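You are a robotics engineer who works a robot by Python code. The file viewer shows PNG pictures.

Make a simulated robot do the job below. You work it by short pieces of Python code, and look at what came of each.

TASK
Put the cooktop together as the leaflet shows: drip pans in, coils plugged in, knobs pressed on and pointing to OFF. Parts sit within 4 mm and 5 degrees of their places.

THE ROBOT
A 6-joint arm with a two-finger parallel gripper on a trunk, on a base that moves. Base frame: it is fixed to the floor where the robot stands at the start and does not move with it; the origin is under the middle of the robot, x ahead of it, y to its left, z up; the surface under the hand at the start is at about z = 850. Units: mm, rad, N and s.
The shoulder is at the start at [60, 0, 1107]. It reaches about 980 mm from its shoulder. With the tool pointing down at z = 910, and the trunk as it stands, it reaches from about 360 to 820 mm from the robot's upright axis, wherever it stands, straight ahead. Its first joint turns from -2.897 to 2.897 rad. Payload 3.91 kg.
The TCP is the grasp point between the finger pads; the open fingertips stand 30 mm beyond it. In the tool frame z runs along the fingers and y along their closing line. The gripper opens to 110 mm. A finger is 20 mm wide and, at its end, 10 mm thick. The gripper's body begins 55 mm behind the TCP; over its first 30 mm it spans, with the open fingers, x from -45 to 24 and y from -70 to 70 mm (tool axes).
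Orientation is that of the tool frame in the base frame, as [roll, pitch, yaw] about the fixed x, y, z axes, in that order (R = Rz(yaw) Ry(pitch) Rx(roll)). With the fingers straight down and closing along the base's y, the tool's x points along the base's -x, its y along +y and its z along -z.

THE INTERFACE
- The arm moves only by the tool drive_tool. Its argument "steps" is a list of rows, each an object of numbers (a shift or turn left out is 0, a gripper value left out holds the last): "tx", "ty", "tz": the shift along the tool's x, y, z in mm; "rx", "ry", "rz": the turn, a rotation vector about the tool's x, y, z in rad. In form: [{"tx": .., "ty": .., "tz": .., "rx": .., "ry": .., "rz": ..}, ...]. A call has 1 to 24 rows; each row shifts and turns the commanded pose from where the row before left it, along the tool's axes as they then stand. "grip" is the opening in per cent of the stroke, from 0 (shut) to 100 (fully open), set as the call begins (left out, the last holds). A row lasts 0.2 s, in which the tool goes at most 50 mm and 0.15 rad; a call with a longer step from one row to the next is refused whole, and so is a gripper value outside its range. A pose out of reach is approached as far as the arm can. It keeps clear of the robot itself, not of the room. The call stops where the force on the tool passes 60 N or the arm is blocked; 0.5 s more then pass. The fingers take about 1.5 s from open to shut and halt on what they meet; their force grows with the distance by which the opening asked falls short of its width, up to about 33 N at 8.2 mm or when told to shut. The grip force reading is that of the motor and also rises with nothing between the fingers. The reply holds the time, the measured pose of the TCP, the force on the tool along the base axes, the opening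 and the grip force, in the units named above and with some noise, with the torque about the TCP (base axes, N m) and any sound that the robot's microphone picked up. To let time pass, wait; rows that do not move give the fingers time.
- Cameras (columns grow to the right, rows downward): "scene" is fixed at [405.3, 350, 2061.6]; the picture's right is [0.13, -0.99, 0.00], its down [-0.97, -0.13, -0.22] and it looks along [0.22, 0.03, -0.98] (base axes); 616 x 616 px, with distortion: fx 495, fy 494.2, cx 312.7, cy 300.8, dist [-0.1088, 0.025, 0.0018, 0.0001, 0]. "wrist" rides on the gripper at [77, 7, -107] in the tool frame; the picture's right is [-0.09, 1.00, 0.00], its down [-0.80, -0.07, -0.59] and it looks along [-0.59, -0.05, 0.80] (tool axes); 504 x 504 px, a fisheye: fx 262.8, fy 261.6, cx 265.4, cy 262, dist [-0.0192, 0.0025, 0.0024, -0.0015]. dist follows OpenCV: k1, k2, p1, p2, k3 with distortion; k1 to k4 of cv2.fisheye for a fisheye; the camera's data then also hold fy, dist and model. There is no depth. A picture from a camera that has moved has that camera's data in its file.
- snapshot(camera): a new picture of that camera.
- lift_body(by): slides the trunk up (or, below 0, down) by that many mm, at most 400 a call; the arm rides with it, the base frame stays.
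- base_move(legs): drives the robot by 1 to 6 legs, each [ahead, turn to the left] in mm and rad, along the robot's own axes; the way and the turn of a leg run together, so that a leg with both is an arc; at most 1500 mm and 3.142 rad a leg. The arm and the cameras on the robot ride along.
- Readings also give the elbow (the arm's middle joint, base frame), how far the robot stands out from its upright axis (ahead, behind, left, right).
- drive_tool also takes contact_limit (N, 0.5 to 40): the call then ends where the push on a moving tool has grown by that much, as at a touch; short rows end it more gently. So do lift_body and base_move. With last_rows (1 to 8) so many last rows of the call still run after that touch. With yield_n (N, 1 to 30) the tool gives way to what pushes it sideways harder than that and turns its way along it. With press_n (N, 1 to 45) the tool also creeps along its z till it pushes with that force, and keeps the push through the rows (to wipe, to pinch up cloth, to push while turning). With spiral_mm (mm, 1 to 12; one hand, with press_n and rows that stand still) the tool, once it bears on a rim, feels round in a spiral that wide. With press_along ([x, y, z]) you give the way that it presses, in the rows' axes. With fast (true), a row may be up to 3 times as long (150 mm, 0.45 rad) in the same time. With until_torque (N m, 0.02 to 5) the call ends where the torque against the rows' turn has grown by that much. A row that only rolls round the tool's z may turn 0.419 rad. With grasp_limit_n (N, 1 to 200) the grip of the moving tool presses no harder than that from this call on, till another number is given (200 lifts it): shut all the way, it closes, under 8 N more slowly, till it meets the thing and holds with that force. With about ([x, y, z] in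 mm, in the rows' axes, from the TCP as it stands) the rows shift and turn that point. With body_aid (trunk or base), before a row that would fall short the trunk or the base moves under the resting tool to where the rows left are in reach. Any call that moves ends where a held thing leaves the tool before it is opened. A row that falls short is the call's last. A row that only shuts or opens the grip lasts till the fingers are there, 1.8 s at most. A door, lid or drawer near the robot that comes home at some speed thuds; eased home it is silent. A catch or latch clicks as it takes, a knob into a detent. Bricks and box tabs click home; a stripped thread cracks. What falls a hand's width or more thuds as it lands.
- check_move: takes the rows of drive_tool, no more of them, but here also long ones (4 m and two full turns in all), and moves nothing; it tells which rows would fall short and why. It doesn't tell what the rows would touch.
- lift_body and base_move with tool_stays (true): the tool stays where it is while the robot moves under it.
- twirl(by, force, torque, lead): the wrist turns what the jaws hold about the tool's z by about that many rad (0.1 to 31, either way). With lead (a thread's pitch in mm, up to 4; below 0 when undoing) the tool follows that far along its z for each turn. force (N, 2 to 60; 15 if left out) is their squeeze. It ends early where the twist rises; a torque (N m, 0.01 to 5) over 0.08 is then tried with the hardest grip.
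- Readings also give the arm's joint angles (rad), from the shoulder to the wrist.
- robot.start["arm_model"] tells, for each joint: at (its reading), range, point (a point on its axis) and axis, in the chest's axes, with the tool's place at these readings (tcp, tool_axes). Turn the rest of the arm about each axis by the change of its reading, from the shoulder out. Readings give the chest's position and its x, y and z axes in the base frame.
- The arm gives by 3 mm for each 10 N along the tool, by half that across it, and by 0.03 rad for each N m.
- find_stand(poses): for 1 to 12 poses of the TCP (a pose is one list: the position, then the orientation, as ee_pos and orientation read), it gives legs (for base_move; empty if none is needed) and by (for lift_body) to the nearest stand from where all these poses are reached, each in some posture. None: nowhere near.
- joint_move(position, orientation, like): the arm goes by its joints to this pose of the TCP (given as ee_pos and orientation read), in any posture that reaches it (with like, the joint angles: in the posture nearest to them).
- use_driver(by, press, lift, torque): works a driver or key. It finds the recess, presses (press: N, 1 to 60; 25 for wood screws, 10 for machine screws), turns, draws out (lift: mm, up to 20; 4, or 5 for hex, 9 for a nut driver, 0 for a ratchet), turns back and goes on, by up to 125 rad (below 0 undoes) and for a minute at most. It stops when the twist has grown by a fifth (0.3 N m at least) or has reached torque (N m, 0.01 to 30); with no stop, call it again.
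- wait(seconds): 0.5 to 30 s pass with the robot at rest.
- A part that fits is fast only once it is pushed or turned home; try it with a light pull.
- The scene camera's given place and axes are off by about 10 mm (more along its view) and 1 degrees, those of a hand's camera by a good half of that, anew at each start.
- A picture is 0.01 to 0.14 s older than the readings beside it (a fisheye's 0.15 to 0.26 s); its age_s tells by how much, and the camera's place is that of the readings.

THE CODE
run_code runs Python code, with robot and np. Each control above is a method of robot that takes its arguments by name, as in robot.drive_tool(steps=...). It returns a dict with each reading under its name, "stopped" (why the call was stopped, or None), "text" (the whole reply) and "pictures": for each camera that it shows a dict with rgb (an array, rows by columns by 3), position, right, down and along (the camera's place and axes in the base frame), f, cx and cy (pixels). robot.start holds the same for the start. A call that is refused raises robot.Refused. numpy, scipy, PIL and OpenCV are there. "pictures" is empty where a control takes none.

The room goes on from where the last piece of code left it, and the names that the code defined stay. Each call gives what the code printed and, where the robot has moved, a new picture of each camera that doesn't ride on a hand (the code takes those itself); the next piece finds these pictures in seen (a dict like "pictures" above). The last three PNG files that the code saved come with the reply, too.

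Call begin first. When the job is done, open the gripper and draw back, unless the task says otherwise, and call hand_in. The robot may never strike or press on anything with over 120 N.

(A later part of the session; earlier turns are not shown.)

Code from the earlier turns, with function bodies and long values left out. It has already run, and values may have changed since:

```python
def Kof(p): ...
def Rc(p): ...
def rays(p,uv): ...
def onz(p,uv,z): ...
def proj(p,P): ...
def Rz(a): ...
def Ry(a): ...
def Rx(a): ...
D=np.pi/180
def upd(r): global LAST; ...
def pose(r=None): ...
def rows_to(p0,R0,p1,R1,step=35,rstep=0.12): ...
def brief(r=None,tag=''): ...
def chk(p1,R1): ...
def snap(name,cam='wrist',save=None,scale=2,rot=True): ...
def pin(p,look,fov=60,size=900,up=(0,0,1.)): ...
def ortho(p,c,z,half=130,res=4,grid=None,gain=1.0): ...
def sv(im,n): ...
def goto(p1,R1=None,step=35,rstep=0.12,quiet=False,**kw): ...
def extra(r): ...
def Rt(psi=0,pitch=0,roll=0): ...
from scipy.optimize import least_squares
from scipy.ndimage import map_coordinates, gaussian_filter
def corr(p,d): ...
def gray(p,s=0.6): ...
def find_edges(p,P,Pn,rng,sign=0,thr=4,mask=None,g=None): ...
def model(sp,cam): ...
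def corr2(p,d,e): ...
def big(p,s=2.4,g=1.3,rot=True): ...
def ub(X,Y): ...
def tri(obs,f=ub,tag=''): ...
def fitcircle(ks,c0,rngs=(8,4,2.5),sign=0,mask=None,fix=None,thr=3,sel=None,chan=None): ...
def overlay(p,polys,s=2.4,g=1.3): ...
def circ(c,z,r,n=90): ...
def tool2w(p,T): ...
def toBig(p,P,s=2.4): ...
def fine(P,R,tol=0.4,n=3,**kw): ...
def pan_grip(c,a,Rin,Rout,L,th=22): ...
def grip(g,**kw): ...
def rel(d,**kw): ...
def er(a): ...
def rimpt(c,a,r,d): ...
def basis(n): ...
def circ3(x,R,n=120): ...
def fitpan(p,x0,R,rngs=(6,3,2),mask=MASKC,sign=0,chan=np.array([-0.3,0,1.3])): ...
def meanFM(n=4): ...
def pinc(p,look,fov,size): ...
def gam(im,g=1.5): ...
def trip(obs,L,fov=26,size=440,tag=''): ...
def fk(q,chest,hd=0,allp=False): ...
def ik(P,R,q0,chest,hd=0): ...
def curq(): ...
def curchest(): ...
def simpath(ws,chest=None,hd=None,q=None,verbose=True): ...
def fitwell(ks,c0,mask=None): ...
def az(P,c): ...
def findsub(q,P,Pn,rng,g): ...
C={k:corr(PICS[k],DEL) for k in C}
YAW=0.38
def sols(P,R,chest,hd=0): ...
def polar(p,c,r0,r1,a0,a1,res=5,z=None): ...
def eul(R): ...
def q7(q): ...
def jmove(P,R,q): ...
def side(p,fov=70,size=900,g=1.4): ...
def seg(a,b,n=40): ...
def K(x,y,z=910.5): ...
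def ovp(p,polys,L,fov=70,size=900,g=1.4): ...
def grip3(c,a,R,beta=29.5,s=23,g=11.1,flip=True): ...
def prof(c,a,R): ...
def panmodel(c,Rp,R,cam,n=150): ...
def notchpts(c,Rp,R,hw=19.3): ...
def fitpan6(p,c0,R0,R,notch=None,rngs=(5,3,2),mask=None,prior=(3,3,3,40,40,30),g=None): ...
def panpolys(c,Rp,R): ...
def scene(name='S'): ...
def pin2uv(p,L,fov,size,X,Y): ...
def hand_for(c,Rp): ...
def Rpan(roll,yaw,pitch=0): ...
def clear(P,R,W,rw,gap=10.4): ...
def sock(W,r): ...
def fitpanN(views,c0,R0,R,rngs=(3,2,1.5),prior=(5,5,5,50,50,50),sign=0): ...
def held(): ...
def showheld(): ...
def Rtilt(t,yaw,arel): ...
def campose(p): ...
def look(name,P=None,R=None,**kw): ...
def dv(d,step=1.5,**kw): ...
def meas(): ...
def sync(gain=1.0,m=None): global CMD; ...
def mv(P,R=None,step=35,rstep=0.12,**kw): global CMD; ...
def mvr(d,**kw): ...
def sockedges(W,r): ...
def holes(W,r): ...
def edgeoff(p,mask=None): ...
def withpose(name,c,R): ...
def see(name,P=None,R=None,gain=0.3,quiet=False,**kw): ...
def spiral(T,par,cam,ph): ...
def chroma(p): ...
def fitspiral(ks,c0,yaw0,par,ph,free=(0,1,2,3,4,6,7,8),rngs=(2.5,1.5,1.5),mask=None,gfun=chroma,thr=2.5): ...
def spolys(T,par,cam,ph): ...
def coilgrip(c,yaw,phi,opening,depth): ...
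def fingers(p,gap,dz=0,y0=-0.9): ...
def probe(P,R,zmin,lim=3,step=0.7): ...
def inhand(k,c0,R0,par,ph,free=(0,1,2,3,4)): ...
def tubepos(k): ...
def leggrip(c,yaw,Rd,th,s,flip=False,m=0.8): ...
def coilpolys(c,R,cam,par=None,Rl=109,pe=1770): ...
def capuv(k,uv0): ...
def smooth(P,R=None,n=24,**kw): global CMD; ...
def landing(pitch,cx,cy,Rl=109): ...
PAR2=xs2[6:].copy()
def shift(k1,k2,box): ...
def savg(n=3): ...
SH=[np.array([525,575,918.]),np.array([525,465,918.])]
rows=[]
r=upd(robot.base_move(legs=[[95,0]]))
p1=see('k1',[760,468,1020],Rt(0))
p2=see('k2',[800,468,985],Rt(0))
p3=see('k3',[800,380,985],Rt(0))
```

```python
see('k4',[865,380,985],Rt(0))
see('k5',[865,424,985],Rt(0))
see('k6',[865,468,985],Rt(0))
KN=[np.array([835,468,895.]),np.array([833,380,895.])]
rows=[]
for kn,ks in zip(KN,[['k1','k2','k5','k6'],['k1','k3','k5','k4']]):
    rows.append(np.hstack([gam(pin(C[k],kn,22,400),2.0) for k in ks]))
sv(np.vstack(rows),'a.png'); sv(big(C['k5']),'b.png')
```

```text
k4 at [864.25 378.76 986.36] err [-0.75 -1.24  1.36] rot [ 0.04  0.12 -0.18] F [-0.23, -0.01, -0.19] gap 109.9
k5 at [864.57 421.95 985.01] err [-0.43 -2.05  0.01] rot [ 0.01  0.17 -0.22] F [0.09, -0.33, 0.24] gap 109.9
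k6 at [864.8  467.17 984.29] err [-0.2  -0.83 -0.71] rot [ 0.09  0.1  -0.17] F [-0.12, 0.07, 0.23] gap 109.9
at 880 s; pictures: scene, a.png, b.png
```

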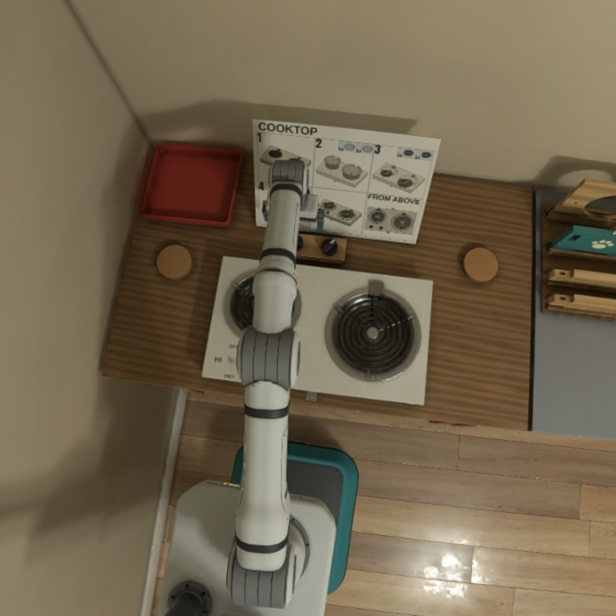

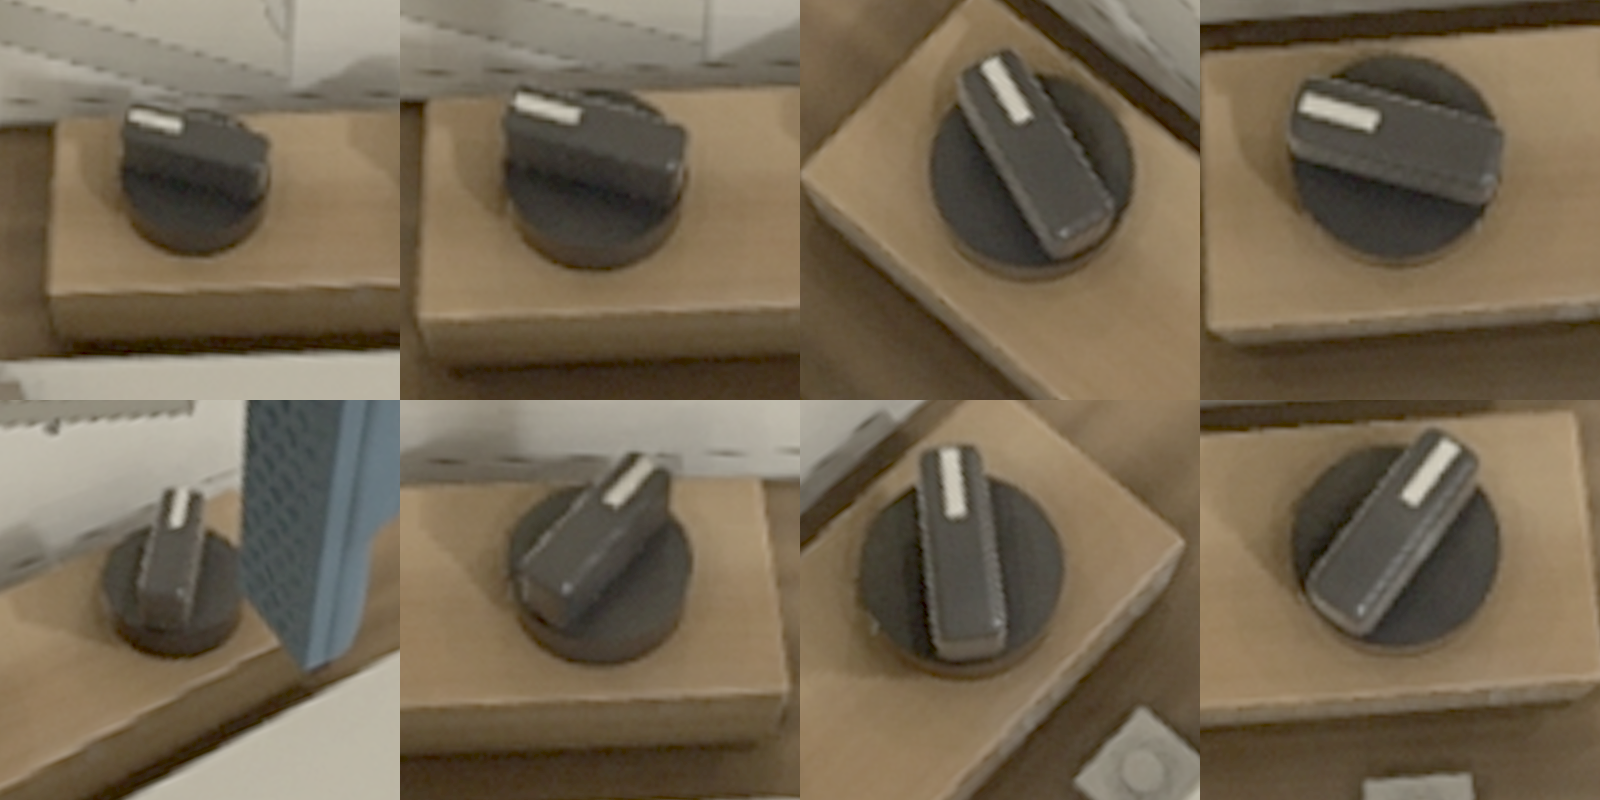

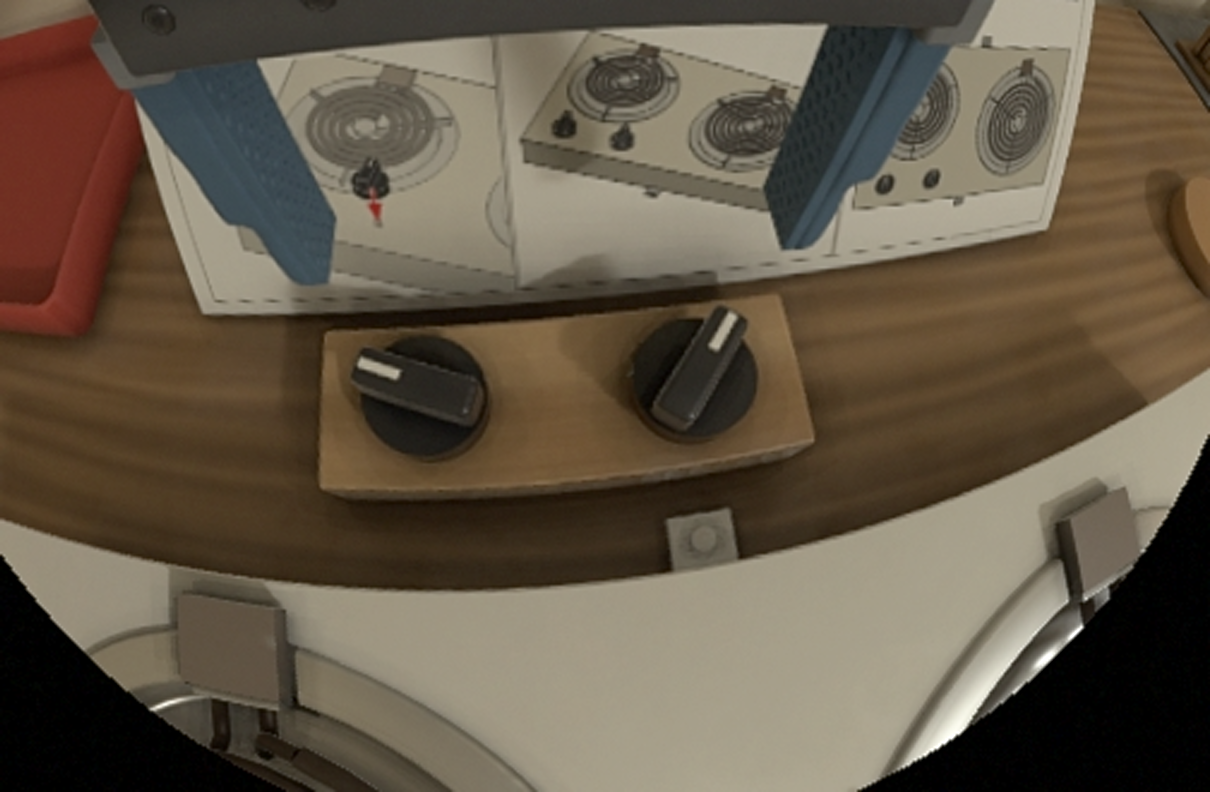

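```python
kw=dict(fov=22,size=400)
a0=trip({'k1':(129,118),'k2':(515,101),'k5':(990,60),'k6':(1300,102)},KN[0],**kw)
b0=trip({'k1':(182,127),'k2':(580,117),'k5':(1023,120),'k6':(1379,122)},KN[0],**kw)
a1=trip({'k1':(183,490),'k3':(648,460),'k5':(950,450),'k4':(1449,443)},KN[1],**kw)
b1=trip({'k1':(177,527),'k3':(611,504),'k5':(956,517),'k4':(1411,501)},KN[1],**kw)
c0=trip({'k1':(49,295),'k2':(420,319),'k5':(803,178),'k6':(1208,329)},KN[0],**kw)
c1=trip({'k3':(788,691),'k5':(1185,543)},KN[1],**kw)
for a,b in [(a0,b0),(a1,b1)]:
    d=a-b; print(np.degrees(np.arctan2(d[1],d[0])),np.linalg.norm(d))
zt=(a0[2]+b0[2]+a1[2]+b1[2])/4
sv(np.vstack([np.hstack([ortho(C[k],kn[:2],z,half=30,res=8,grid=10,gain=2.0) for z in (zt,zt-14,c0[2])]) for kn,k in zip(KN,['k6','k4'])]),'a.png')
```

```text
[851.49 485.61 909.09] res [0.79 0.13 0.52 0.42]
 [845.36 471.63 912.41] res [0.89 0.43 0.33 0.56]
 [857.85 369.27 911.23] res [1.01 0.37 1.03 0.38]
 [847.81 377.36 909.51] res [0.85 0.2  0.81 0.44]
 [814.6  507.96 879.04] res [1.12 0.28 1.52 0.61]
 [816.32 339.11 881.02] res [0.35 0.35]
66.33371569142498 15.624823287557714
-38.84837494063718 13.002679970294386
at 880 s; pictures: a.png
```

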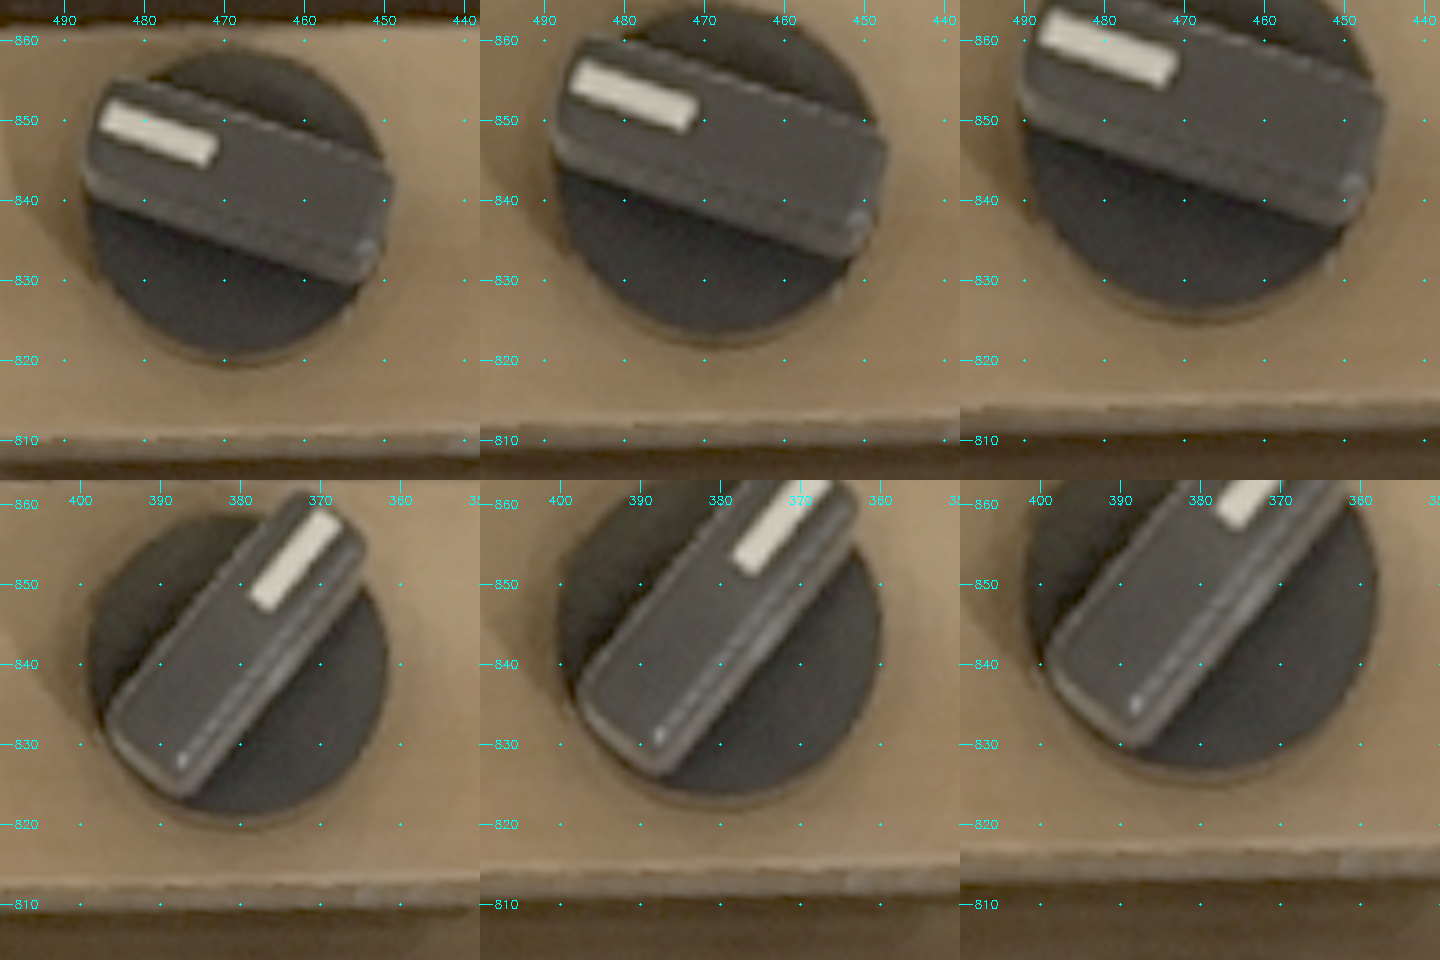

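```python
def markfit(p,c,z,half=26,res=8,thr=None):
    o=ortho(p,c,z,half=half,res=res).astype(float); g=o.min(2)
    n=o.shape[0]; u,v=np.meshgrid(np.arange(n),np.arange(n)); X=c[0]+half-v/res; Y=c[1]+half-u/res
    m=(np.hypot(X-c[0],Y-c[1])<20)
    t=thr or 0.55*g[m].max()
    from scipy.ndimage import label
    lab,k=label((g>t)); i=np.argmax(np.where(m,g,0)); w=(lab==lab.flat[i]).astype(float)
    mx,my=(w*X).sum()/w.sum(),(w*Y).sum()/w.sum()
    Cv=np.cov(np.stack([X[w>0],Y[w>0]])); ev,V=np.linalg.eigh(Cv); d=V[:,1]
    if d@[mx-c[0],my-c[1]]<0: d=-d
    return np.array([mx,my,np.degrees(np.arctan2(d[1],d[0])),np.sqrt(12*ev[1]),np.sqrt(12*ev[0])])
for c,ks in [((843.5,468.5),['k1','k2','k5','k6','k4']),((843.8,380.3),['k1','k3','k5','k4','k6'])]:
    for z in (908,910,912):
        print(z); print(np.array([markfit(C[k],c,z) for k in ks]))
```

```text
908
[[851.92 479.46  71.62  13.31   3.16]
 [850.43 478.95  70.29  13.8    3.25]
 [849.18 479.    70.77  13.71   3.11]
 [849.18 478.28  71.05  13.76   3.15]
 [850.06 480.04  70.58  13.96   3.13]]
910
[[850.36 479.36  71.66  13.19   3.12]
 [849.03 478.86  70.26  13.65   3.21]
 [848.5  478.43  70.75  13.55   3.07]
 [848.5  478.2   71.14  13.64   3.1 ]
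 [849.38 478.95  70.61  13.82   3.1 ]]
912
[[848.8  479.29  71.73  13.05   3.09]
 [847.63 478.78  70.33  13.49   3.18]
 [847.83 477.84  70.76  13.38   3.03]
 [847.83 478.11  71.09  13.48   3.06]
 [848.7  477.88  70.59  13.66   3.06]]
908
[[863.95 376.51 -96.13  52.53  14.23]
 [854.71 372.89 -38.66  14.11   3.06]
 [853.14 372.13 -39.34  13.82   3.1 ]
 [854.08 373.07 -39.58  13.87   3.22]
 [853.18 371.21 -39.95  14.06   3.1 ]]
910
[[863.19 377.02 -96.15  52.66  15.4 ]
 [853.25 373.01 -38.66  13.97   3.03]
 [852.43 372.74 -39.28  13.67   3.06]
 [853.34 373.19 -39.65  13.72   3.19]
 [852.47 372.31 -39.96  13.91   3.06]]
912
[[862.41 377.44 -96.11  52.64  16.67]
 [851.8  373.12 -38.74  13.79   3.01]
 [851.7  373.34 -39.35  13.54   3.03]
 [852.62 373.29 -39.6   13.56   3.15]
 [851.76 373.4  -39.87  13.72   3.  ]]
at 880 s; pictures: none, as the robot has not moved
```

```python
def fitknob(ks,c0,dirn,z0=880.,zb=892.,R0=20.,free=(0,1,2,3,4)):
    x0=np.array([c0[0],c0[1],z0,zb,R0]); free=list(free); v=x0[free]
    a=np.arange(0,360,4.); u=np.stack([np.cos(a*D),np.sin(a*D),0*a],1)
    gs={k:gaussian_filter(C[k]['rgb'][...,0].astype(float),0.6) for k in ks}
    def un(v):
        x=x0.copy(); x[free]=v; return x
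    def pts(x,k):
        d=np.array([x[0],x[1],0])-C[k]['position']; d[2]=0; d/=np.linalg.norm(d)
        far=u@d
        P=np.array([x[0],x[1],0])+x[4]*u; Pt=P+[0,0,x[3]]; Pb=P+[0,0,x[2]]
        ridge=np.abs(np.sin((a-dirn)*D))<0.6
        return (Pt,(far>0.15)&~ridge),(Pb,(far<-0.3))
    for rng in (3,2,1.5):
        x=un(v); ob={}
        for k in ks:
            ob[k]=[]
            for P,s in pts(x,k):
                ok,X,nn=find_edges(C[k],P,P+u,rng,1,4,None,gs[k]); ob[k].append((ok&s,X,nn))
        def r(v):
            x=un(v); return np.concatenate([((proj(C[k],P)-X)*nn).sum(1)[ok] for k in ks for (P,s),(ok,X,nn) in zip(pts(x,k),ob[k])])
        f=least_squares(r,v,loss='cauchy',f_scale=0.4); v=f.x
    print(un(v),len(f.fun),np.median(np.abs(f.fun)).round(2)); return un(v)
f0=fitknob(['k1','k2','k5','k6','k4'],(844,468),70.8)
f1=fitknob(['k3','k5','k4','k6'],(844,380),-39.4)
for f,m,d in [(f0,(848.0,478.2),70.8),(f1,(851.9,373.3),-39.4)]:
    e=np.array(m)-f[:2]; print(e@er(d)[:2],e@er(d+90)[:2])
def kpolys(c,d,z0=880,zb=892,zt=912,R=20,L=19.5,W=6):
    out=[circ(c,z0,R,40),circ(c,zb,R,40)]
    cc=np.array([c[0],c[1],0.]); V=[cc+a*L*er(d)+b*W*er(d+90) for a,b in [(1,1),(1,-1),(-1,-1),(-1,1)]]
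    out+=[seg(V[i]+[0,0,zt],V[(i+1)%4]+[0,0,zt],12) for i in range(4)]
    return out
rows=[]
for f,d,ks in [(f0,70.8,['k1','k2','k5','k6']),(f1,-39.4,['k1','k3','k5','k4'])]:
    rows.append(np.hstack([ovp(C[k],kpolys(f,d,f[2],f[3],912,f[4]),[f[0],f[1],897],18,400,2.0) for k in ks]))
sv(np.vstack(rows),'a.png')
```

```text
[845.27 468.46 880.9  892.82  21.03] 266 0.31
[844.03 380.01 881.03 894.35  20.83] 202 0.25
10.092654709681007 0.6268554139426873
10.34414287420445 -0.1888980819284939
at 880 s; pictures: a.png
```

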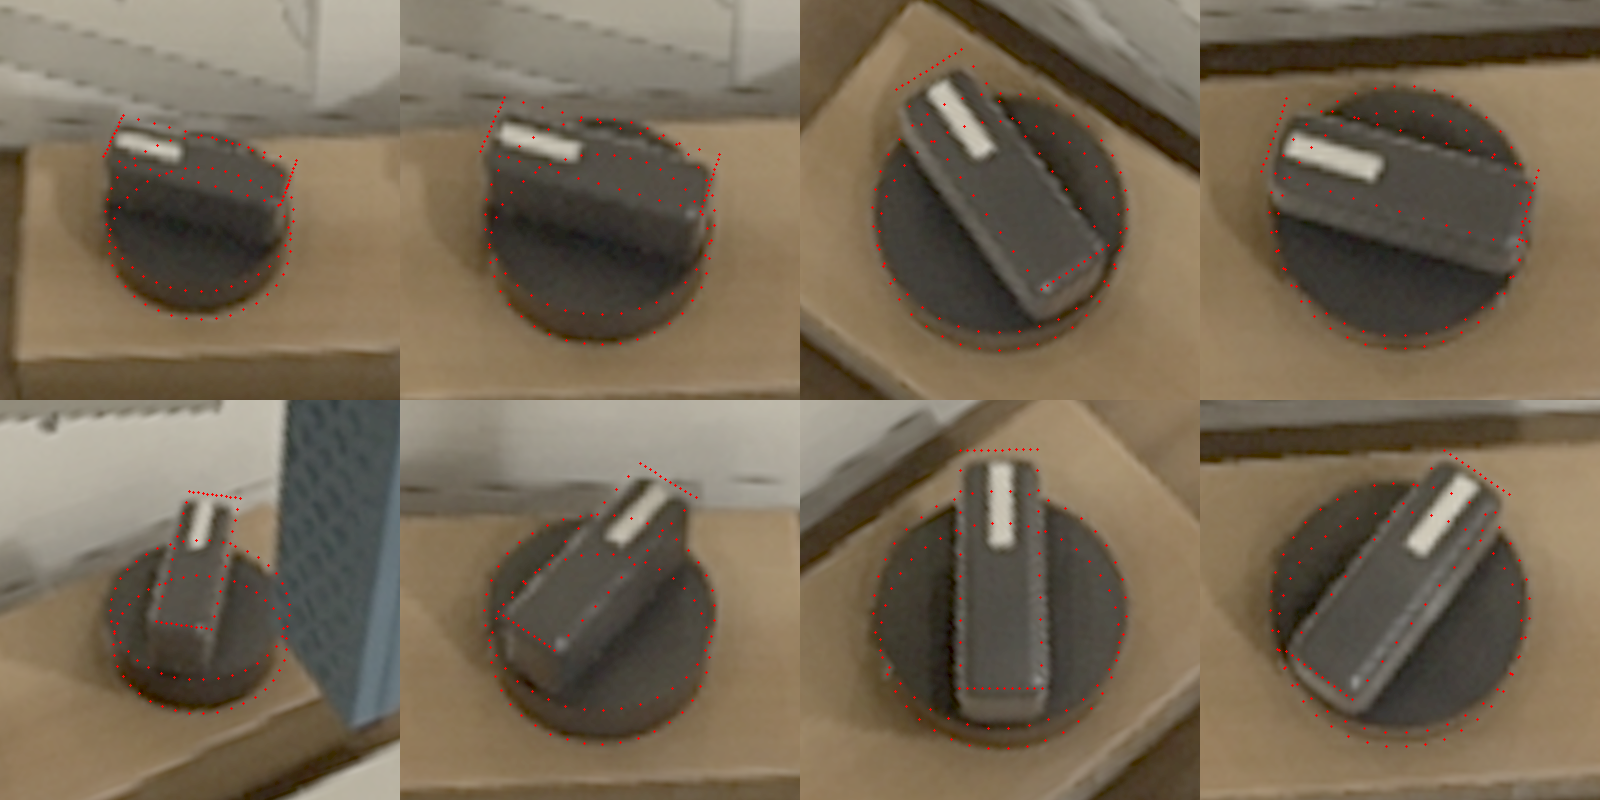

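```python
K0=np.array([845.0,468.5]); K1=np.array([844.0,380.1]); KD=[70.8,-39.4]
print(Rt(0,35))
for k in ['y5','y6','v2','v3']: print(k,C[k]['position'])
kw=dict(fov=14,size=300)
SH0=trip({'y5':(165,168),'y6':(450,160),'v2':(773,140),'v3':(1055,152)},SH[0],**kw)
SH1=trip({'y5':(165,398),'y6':(460,404),'v2':(747,410),'v3':(1075,440)},SH[1],**kw)
```

```text
[[-0.82  0.   -0.57]
 [ 0.    1.    0.  ]
 [ 0.57  0.   -0.82]]
y5 [ 488.3   525.76 1050.39]
y6 [ 502.19  527.16 1050.39]
v2 [ 482.81  578.07 1104.24]
v3 [ 483.41  468.16 1104.42]
 [524.3  571.32 922.79] res [1.09 0.98 0.82 0.34]
 [525.49 461.22 924.12] res [0.38 0.8  1.45 0.66]
at 880 s; pictures: none, as the robot has not moved
```

```python
SH=[np.array([524.3,571.3,918.]),np.array([525.3,461.3,918.])]
def vp(i,psi,pitch,d,z):
    R=Rt(psi,pitch); cam=SH[i]-d*er(psi); off=R@np.array([77,7,-107.]); P=cam-off; P[2]=z; return P,R
W=[(np.array([700,468,1030.]),Rt(0)),vp(0,0,-30,60,975),vp(1,0,-30,60,975),vp(1,80,-45,62,972),vp(0,80,-45,62,972),(np.array([600,520,1020.]),Rt(0)),vp(0,-80,-45,62,972),vp(1,-80,-45,62,972),(np.array([600,480,1020.]),Rt(0))]
simpath(W)
for P,R in W: print(P+R@np.array([77,7,-107.]),P+R@np.array([10,0,30.]))
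```

```text
[ 700.  468. 1030.] q [-0.12  0.57  1.64  0.    0.93  0.09] margin 0.85 sing 0.93 err 0.0 wrist [ 700.  468. 1235.]
[584.48 564.3  975.  ] q [-0.43  0.38  2.31 -1.75  0.2   2.11] margin 0.25 sing 0.20 err 0.0 wrist [ 482.  564. 1153.]
[585.48 454.3  975.  ] q [-0.13  0.34  2.39 -2.66  0.12  2.76] margin 0.17 sing 0.12 err 0.0 wrist [ 483.  454. 1153.]
[544.02 527.16 972.  ] q [ 0.06  0.48  2.3  -4.98  0.82  3.65] margin -2.11 sing 0.14 err 0.0 wrist [ 519.  384. 1117.]
[543.02 637.16 972.  ] q [-0.23  0.49  2.28 -4.74  0.72  3.69] margin -2.03 sing 0.72 err 0.0 wrist [ 518.  494. 1117.]
[ 600.  520. 1020.] q [-0.24  0.4   1.97 -6.28  0.77  6.51] margin -3.50 sing 0.40 err 0.0 wrist [ 600.  520. 1225.]
[529.23 503.01 972.  ] q [-0.58  0.55  2.15 -7.16  1.02  8.93] margin -5.93 sing 0.62 err 0.0 wrist [ 504.  646. 1117.]
[530.23 393.01 972.  ] q [-0.34  0.48  2.29 -7.39  0.9   8.95] margin -5.94 sing 0.90 err 0.0 wrist [ 505.  536. 1117.]
[ 600.  480. 1020.] q [-0.16  0.39  1.99 -6.28  0.76  6.42] margin -5.84 sing 0.56 err 0.0 wrist [ 600.  480. 1225.]
[ 623.  475. 1137.] [ 690.  468. 1000.]
[ 464.3   571.3  1029.16] [590.82 564.3  944.02]
[ 465.3   461.3  1029.16] [591.82 454.3  944.02]
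[514.53 400.24 993.21] [546.48 541.08 943.72]
[513.53 510.24 993.21] [545.48 651.08 943.72]
[ 523.  527. 1127.] [590. 520. 990.]
[513.53 632.36 993.21] [531.69 489.08 943.72]
[514.53 522.36 993.21] [532.69 379.08 943.72]
[ 523.  487. 1127.] [590. 480. 990.]
at 880 s; pictures: none, as the robot has not moved
```

```python
W=[(np.array([620,500,1030.]),Rt(0)),(np.array([600,500,1020.]),Rt(90)),vp(1,90,-45,62,972),vp(0,90,-45,62,972),vp(0,45,-45,62,972),vp(1,45,-45,62,972),(np.array([600,500,1020.]),Rt(60)),(np.array([600,500,1020.]),Rt(-90)),vp(0,-90,-45,62,972),vp(1,-90,-45,62,972),vp(1,-45,-45,62,972),vp(0,-45,-45,62,972),(np.array([600,500,1020.]),Rt(-60))]
simpath(W)
for P,R in W: print(P+R@np.array([77,7,-107.]),P+R@np.array([10,0,30.]))
```

```text
[ 620.  500. 1030.] q [-0.2   0.42  1.91  0.    0.81  0.17] margin 0.66 sing 0.81 err 0.0 wrist [ 620.  500. 1235.]
[ 600.  500. 1020.] q [-0.2   0.4   1.98  0.    0.77 -1.39] margin 0.58 sing 0.77 err 0.0 wrist [ 600.  500. 1225.]
[532.3  529.41 972.  ] q [ 0.05  0.5   2.26  1.15  0.88 -2.63] margin 0.31 sing 0.69 err 0.0 wrist [ 532.  384. 1117.]
[531.3  639.41 972.  ] q [-0.22  0.5   2.24  1.36  0.79 -2.58] margin 0.30 sing 0.79 err 0.0 wrist [ 531.  494. 1117.]
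[577.41 614.51 972.  ] q [-0.3   0.44  2.39  2.39  0.53 -2.84] margin 0.16 sing 0.53 err 0.0 wrist [ 475.  512. 1117.]
[578.41 504.51 972.  ] q [ 0.02  0.42  2.43  2.03  0.62 -2.77] margin 0.14 sing 0.56 err 0.0 wrist [ 476.  402. 1117.]
[ 600.  500. 1020.] q [-0.2   0.4   1.98  0.    0.77 -0.87] margin 0.18 sing 0.38 err 0.0 wrist [ 600.  500. 1225.]
[ 600.  500. 1020.] q [-0.2   0.4   1.98  0.    0.77  1.75] margin 0.58 sing 0.77 err 0.0 wrist [ 600.  500. 1225.]
[517.3  503.19 972.  ] q [-0.57  0.56  2.11 -0.75  1.09  2.69] margin 0.31 sing 0.77 err 0.0 wrist [ 517.  648. 1117.]
[518.3  393.19 972.  ] q [-0.33  0.5   2.25 -0.96  0.97  2.68] margin 0.32 sing 0.97 err 0.0 wrist [ 518.  538. 1117.]
[568.51 408.19 972.  ] q [-0.3   0.43  2.42 -1.76  0.68  2.72] margin 0.15 sing 0.68 err 0.0 wrist [ 466.  511. 1117.]
[567.51 518.19 972.  ] q [-0.58  0.48  2.29 -1.41  0.77  2.61] margin 0.18 sing 0.71 err 0.0 wrist [ 465.  621. 1117.]
[ 600.  500. 1020.] q [-0.2   0.4   1.98  0.    0.77  1.23] margin 0.31 sing 0.58 err 0.0 wrist [ 600.  500. 1225.]
[ 543.  507. 1137.] [ 610.  500. 1000.]
[ 593.  423. 1127.] [600. 490. 990.]
[525.3  399.3  993.21] [532.3  543.55 943.72]
[524.3  509.3  993.21] [531.3  653.55 943.72]
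[480.46 527.46 993.21] [587.41 624.51 943.72]
[481.46 417.46 993.21] [588.41 514.51 943.72]
[ 555.44  436.82 1127.  ] [595.   491.34 990.  ]
[ 607.  577. 1127.] [600. 510. 990.]
[524.3  633.3  993.21] [517.3  489.05 943.72]
[525.3  523.3  993.21] [518.3  379.05 943.72]
[481.46 505.14 993.21] [578.51 398.19 943.72]
[480.46 615.14 993.21] [577.51 508.19 943.72]
[ 567.56  570.18 1127.  ] [595.   508.66 990.  ]
at 880 s; pictures: none, as the robot has not moved
```

```python
mv([800,468,1020],Rt(0)); mv([620,500,1030],Rt(0)); mv([600,500,1020],Rt(90))
see('s1a',*vp(1,90,-45,62,972)); see('s0a',*vp(0,90,-45,62,972))
see('s0b',*vp(0,125,-45,62,972)); see('s1b',*vp(1,125,-45,62,972))
mv([600,500,1020],Rt(90))
rows=[]
for i,ks in enumerate([['s0a','s0b'],['s1a','s1b']]):
    rows.append(np.hstack([gam(pin(C[k],SH[i],16,500),1.0) for k in ks]))
sv(np.vstack(rows),'a.png'); sv(big(C['s1a']),'b.png')
```

```text
s1a at [532.2  528.48 971.5 ] err [-0.1  -0.93 -0.5 ] rot [-0.01 -0.12  0.4 ] F [-0.01, -0.09, -0.11] gap 109.9
s0a at [530.62 638.54 971.28] err [-0.68 -0.87 -0.72] rot [-0.07 -0.18  0.18] F [0.28, -0.18, -0.01] gap 109.9
s0b at [489.45 630.35 971.29] err [-1.52 -0.76 -0.71] rot [-0.07 -0.06  0.17] F [-0.32, 0.04, -0.01] gap 109.9
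s1b at [491.86 519.38 971.53] err [-0.11 -1.72 -0.47] rot [-0.05  0.02  0.15] F [-0.15, -0.01, 0.02] gap 109.9
at 897 s; pictures: scene, a.png, b.png
```

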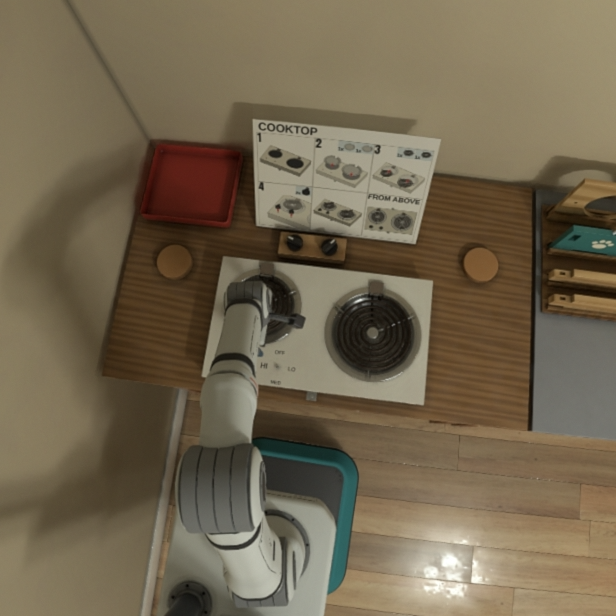

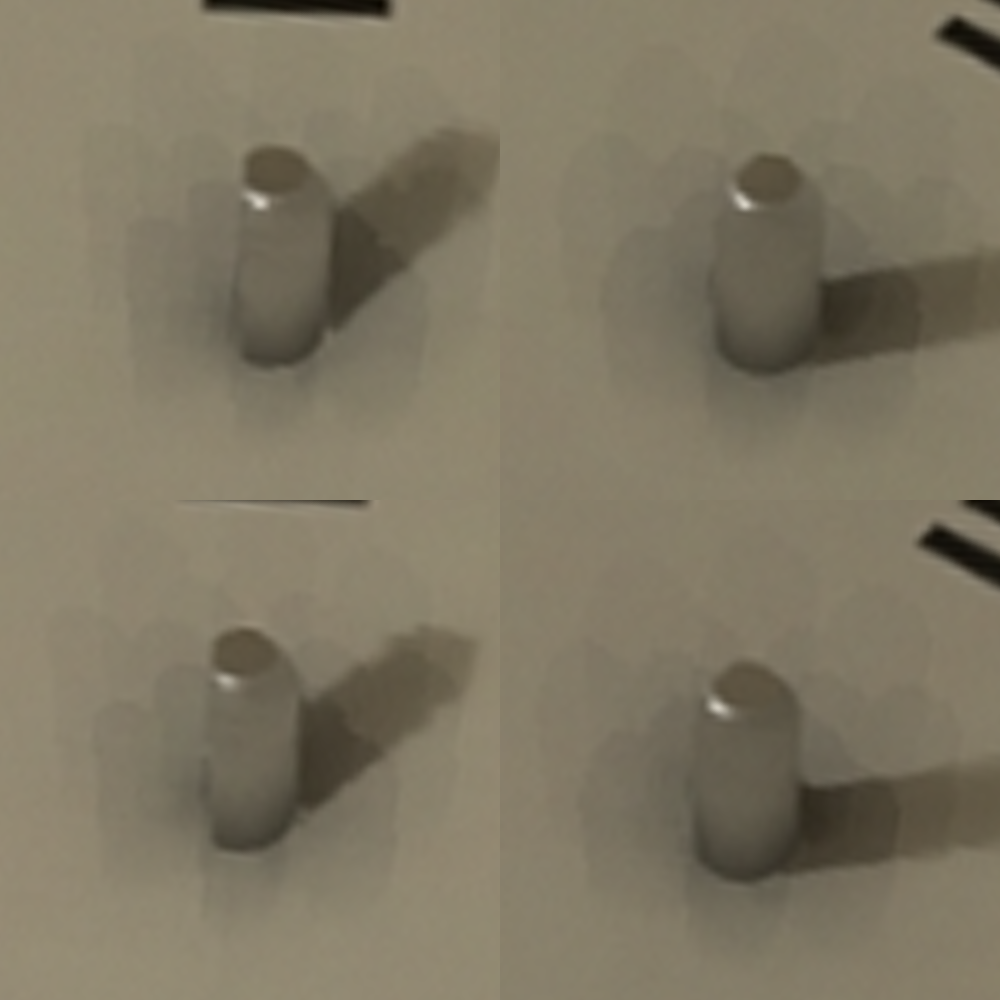

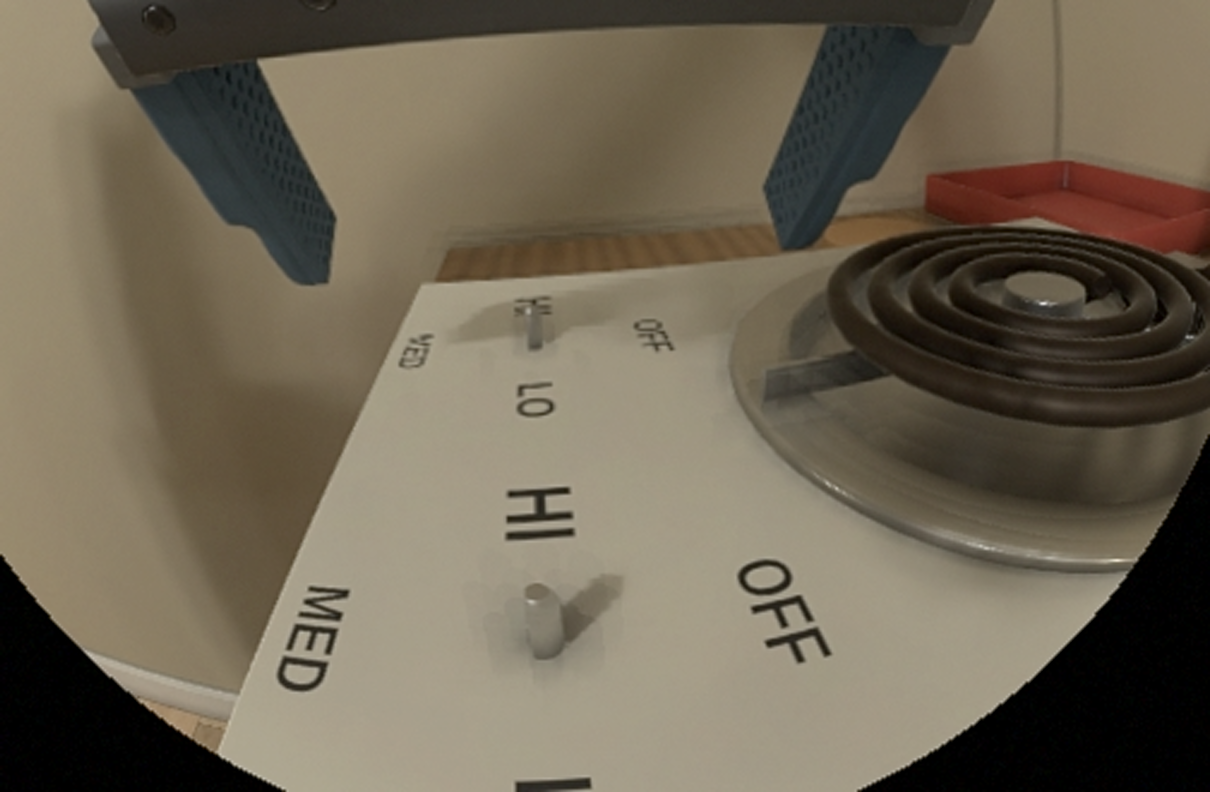

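```python
mv([600,500,1020],Rt(-90))
see('s0c',*vp(0,-90,-45,62,972)); see('s1c',*vp(1,-90,-45,62,972))
mv([600,500,1020],Rt(-90)); mv([600,500,1020],Rt(0))
see('s1d',[535,461,962],Rt(0)); see('s0d',[535,571,962],Rt(0))
mv([560,571,1020],Rt(0))
rows=[]
for i,ks in enumerate([['s0c','s0d'],['s1c','s1d']]):
    rows.append(np.hstack([gam(pin(C[k],SH[i],16,500),1.0) for k in ks]))
sv(np.vstack(rows),'a.png')
```

```text
s0c at [517.59 504.22 972.46] err [0.29 1.03 0.46] rot [-0.13 -0.34 -0.03] F [-0.01, 0.06, -0.1] gap 109.9
s1c at [516.71 393.74 971.05] err [-1.59  0.55 -0.95] rot [-0.1   0.08 -0.13] F [-0.36, 0.31, -0.12] gap 109.9
s1d at [534.25 460.79 962.23] err [-0.75 -0.21  0.23] rot [-0.03 -0.14 -0.21] F [0.58, 0.03, -0.33] gap 109.9
s0d at [534.65 571.05 963.36] err [-0.35  0.05  1.36] rot [-0.01 -0.09 -0.27] F [-0.2, -0.32, 0.06] gap 109.9
at 916 s; pictures: scene, a.png
```

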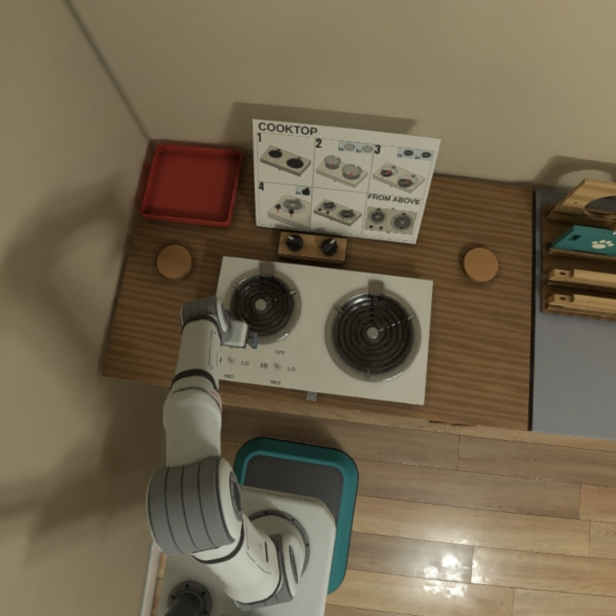

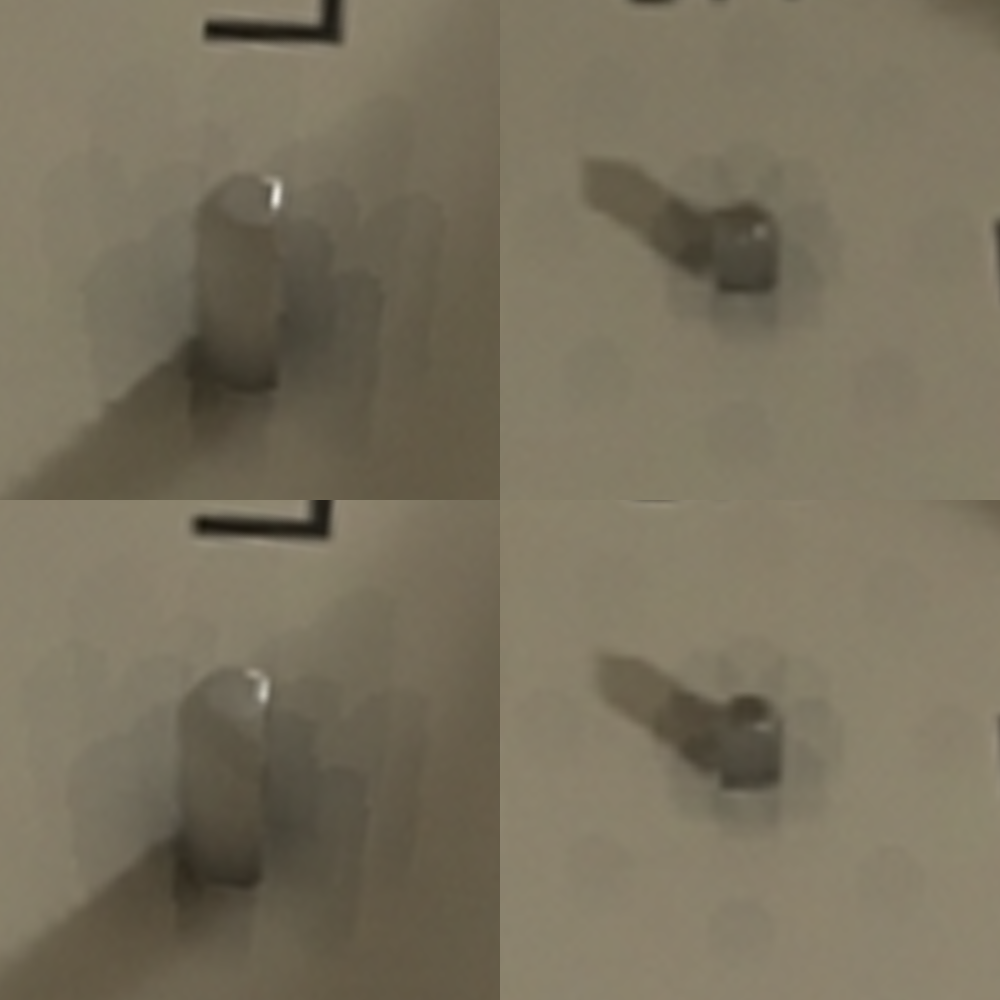

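```python
kw=dict(fov=16,size=500)
T0=trip({'s0a':(275,170),'s0b':(769,177),'s0c':(245,198),'s0d':(745,216)},SH[0],**kw)
T1=trip({'s1a':(244,652),'s1b':(744,682),'s1c':(232,693),'s1d':(747,709)},SH[1],**kw)
ims=[]
for T,k in [(T0,'v2'),(T1,'v3')]:
    ims.append(ortho(C[k],T[:2],910.5,half=60,res=6,grid=10,gain=1.0))
sv(np.hstack(ims),'a.png')
ims=[]
for T,k in [(T0,'s0d'),(T1,'s1d')]:
    ims.append(ortho(C[k],T[:2],910.5,half=15,res=20,grid=2,gain=1.0))
sv(np.hstack(ims),'b.png')
```

```text
[525.02 572.03 923.45] res [0.55 0.14 0.62 0.38]
 [525.66 461.73 924.11] res [1.01 0.99 0.87 0.77]
at 916 s; pictures: a.png, b.png
```

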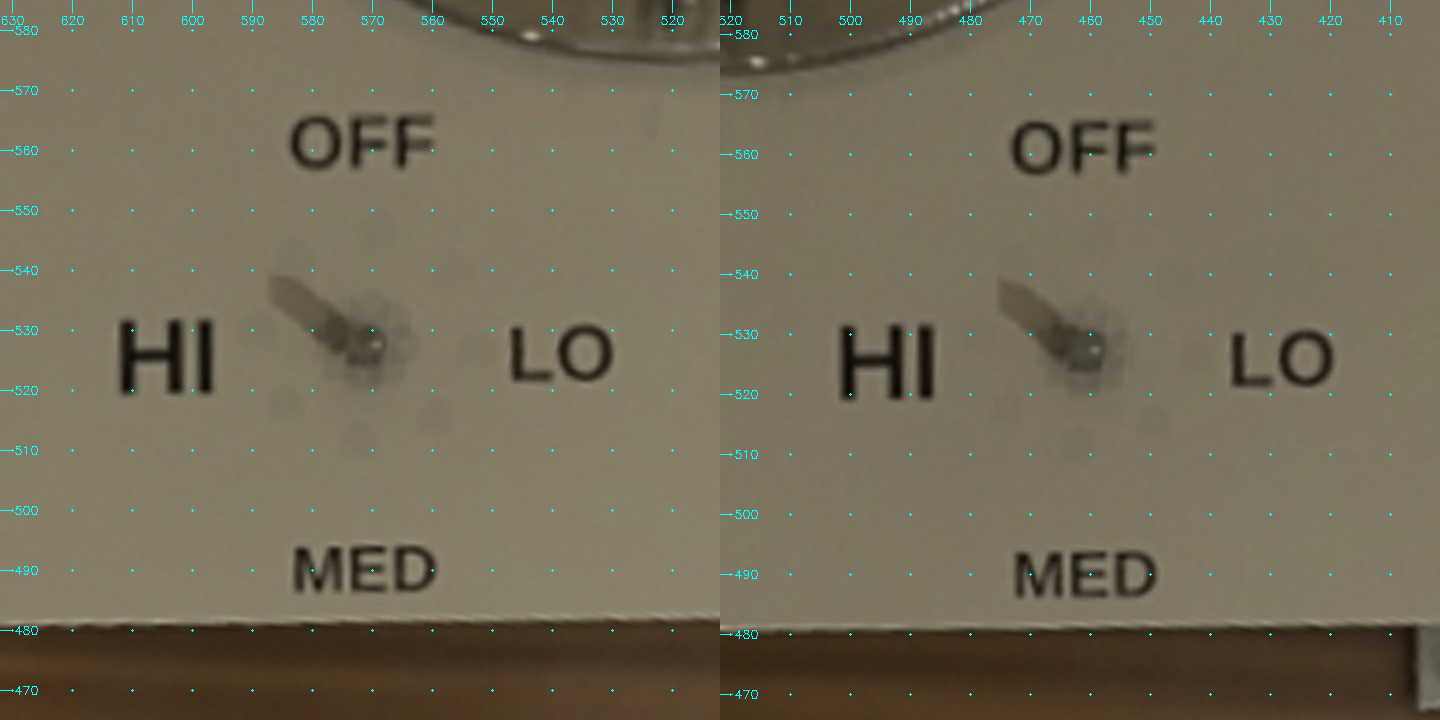

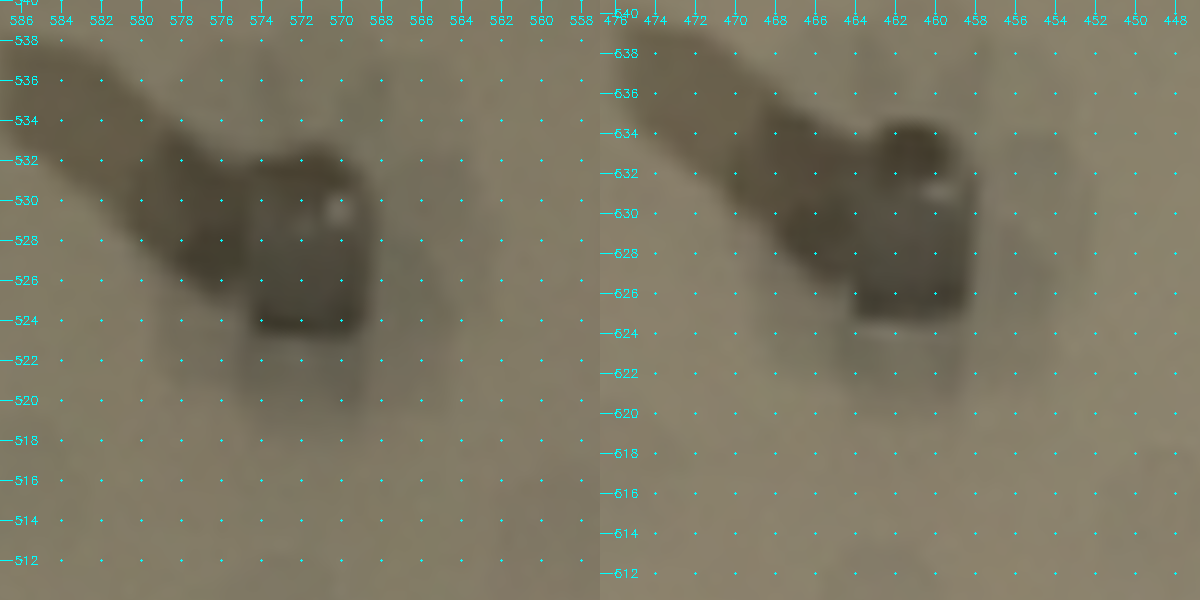

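```python
S0=np.array([525.1,571.7]); S1=np.array([525.8,461.5])
simpath([(np.array([700,500,1020.]),Rt(40)),(np.r_[K0,1000],Rt(KD[0])),(np.r_[K0,923],Rt(KD[0]))])
grip(28)
mv([700,500,1020],Rt(40)); mv(np.r_[K0,1000],Rt(KD[0]))
see('g0',np.r_[K0,975],Rt(KD[0])); p=see('g1',np.r_[K0,952],Rt(KD[0]))
print(markfit(C['g0'],K0,912),markfit(C['g1'],K0,912))
sv(np.hstack([ovp(C[k],kpolys(K0,KD[0],880.7,892.8,911,21,19)+fingers(C[k],30.8,y0=-0.5),np.r_[K0,900],30,600,1.8) for k in ['g0','g1']]),'a.png'); sv(big(p),'b.png')
```

```text
[ 700.  500. 1020.] q [-0.17  0.59  1.63  0.    0.91 -0.55] margin 0.57 sing 0.76 err 0.0 wrist [ 700.  500. 1225.]
[ 845.   468.5 1000. ] q [-0.1   0.98  0.96  0.    1.2  -1.16] margin 0.80 sing 0.96 err 0.0 wrist [ 845.  469. 1205.]
[845.  468.5 923. ] q [-0.1   1.07  1.    0.    1.07 -1.16] margin 0.87 sing 1.07 err 0.0 wrist [ 845.  469. 1128.]
  >> mean force: [0.0, -0.11, -0.06]
grip p [ 561.3  570.4 1021.2] rpy [-0.09  0.06  0.15] F [0.0, 0.3, -0.2] M [-0.02, 0.06, -0.01] gap 30.8 ff 0.1 stop None
g0 at [844.91 468.1  973.85] err [-0.09 -0.4  -1.15] rot [ 0.12  0.25 -0.04] F [-0.25, 0.07, -0.09] gap 30.8
g1 at [844.79 467.29 951.34] err [-0.21 -1.21 -0.66] rot [ 0.07  0.32 -0.05] F [-0.15, 0.31, 0.23] gap 30.8
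[848.77 477.67  70.99  13.39   2.89] [848.81 477.27  70.41  13.71   3.  ]
at 924 s; pictures: scene, a.png, b.png
```

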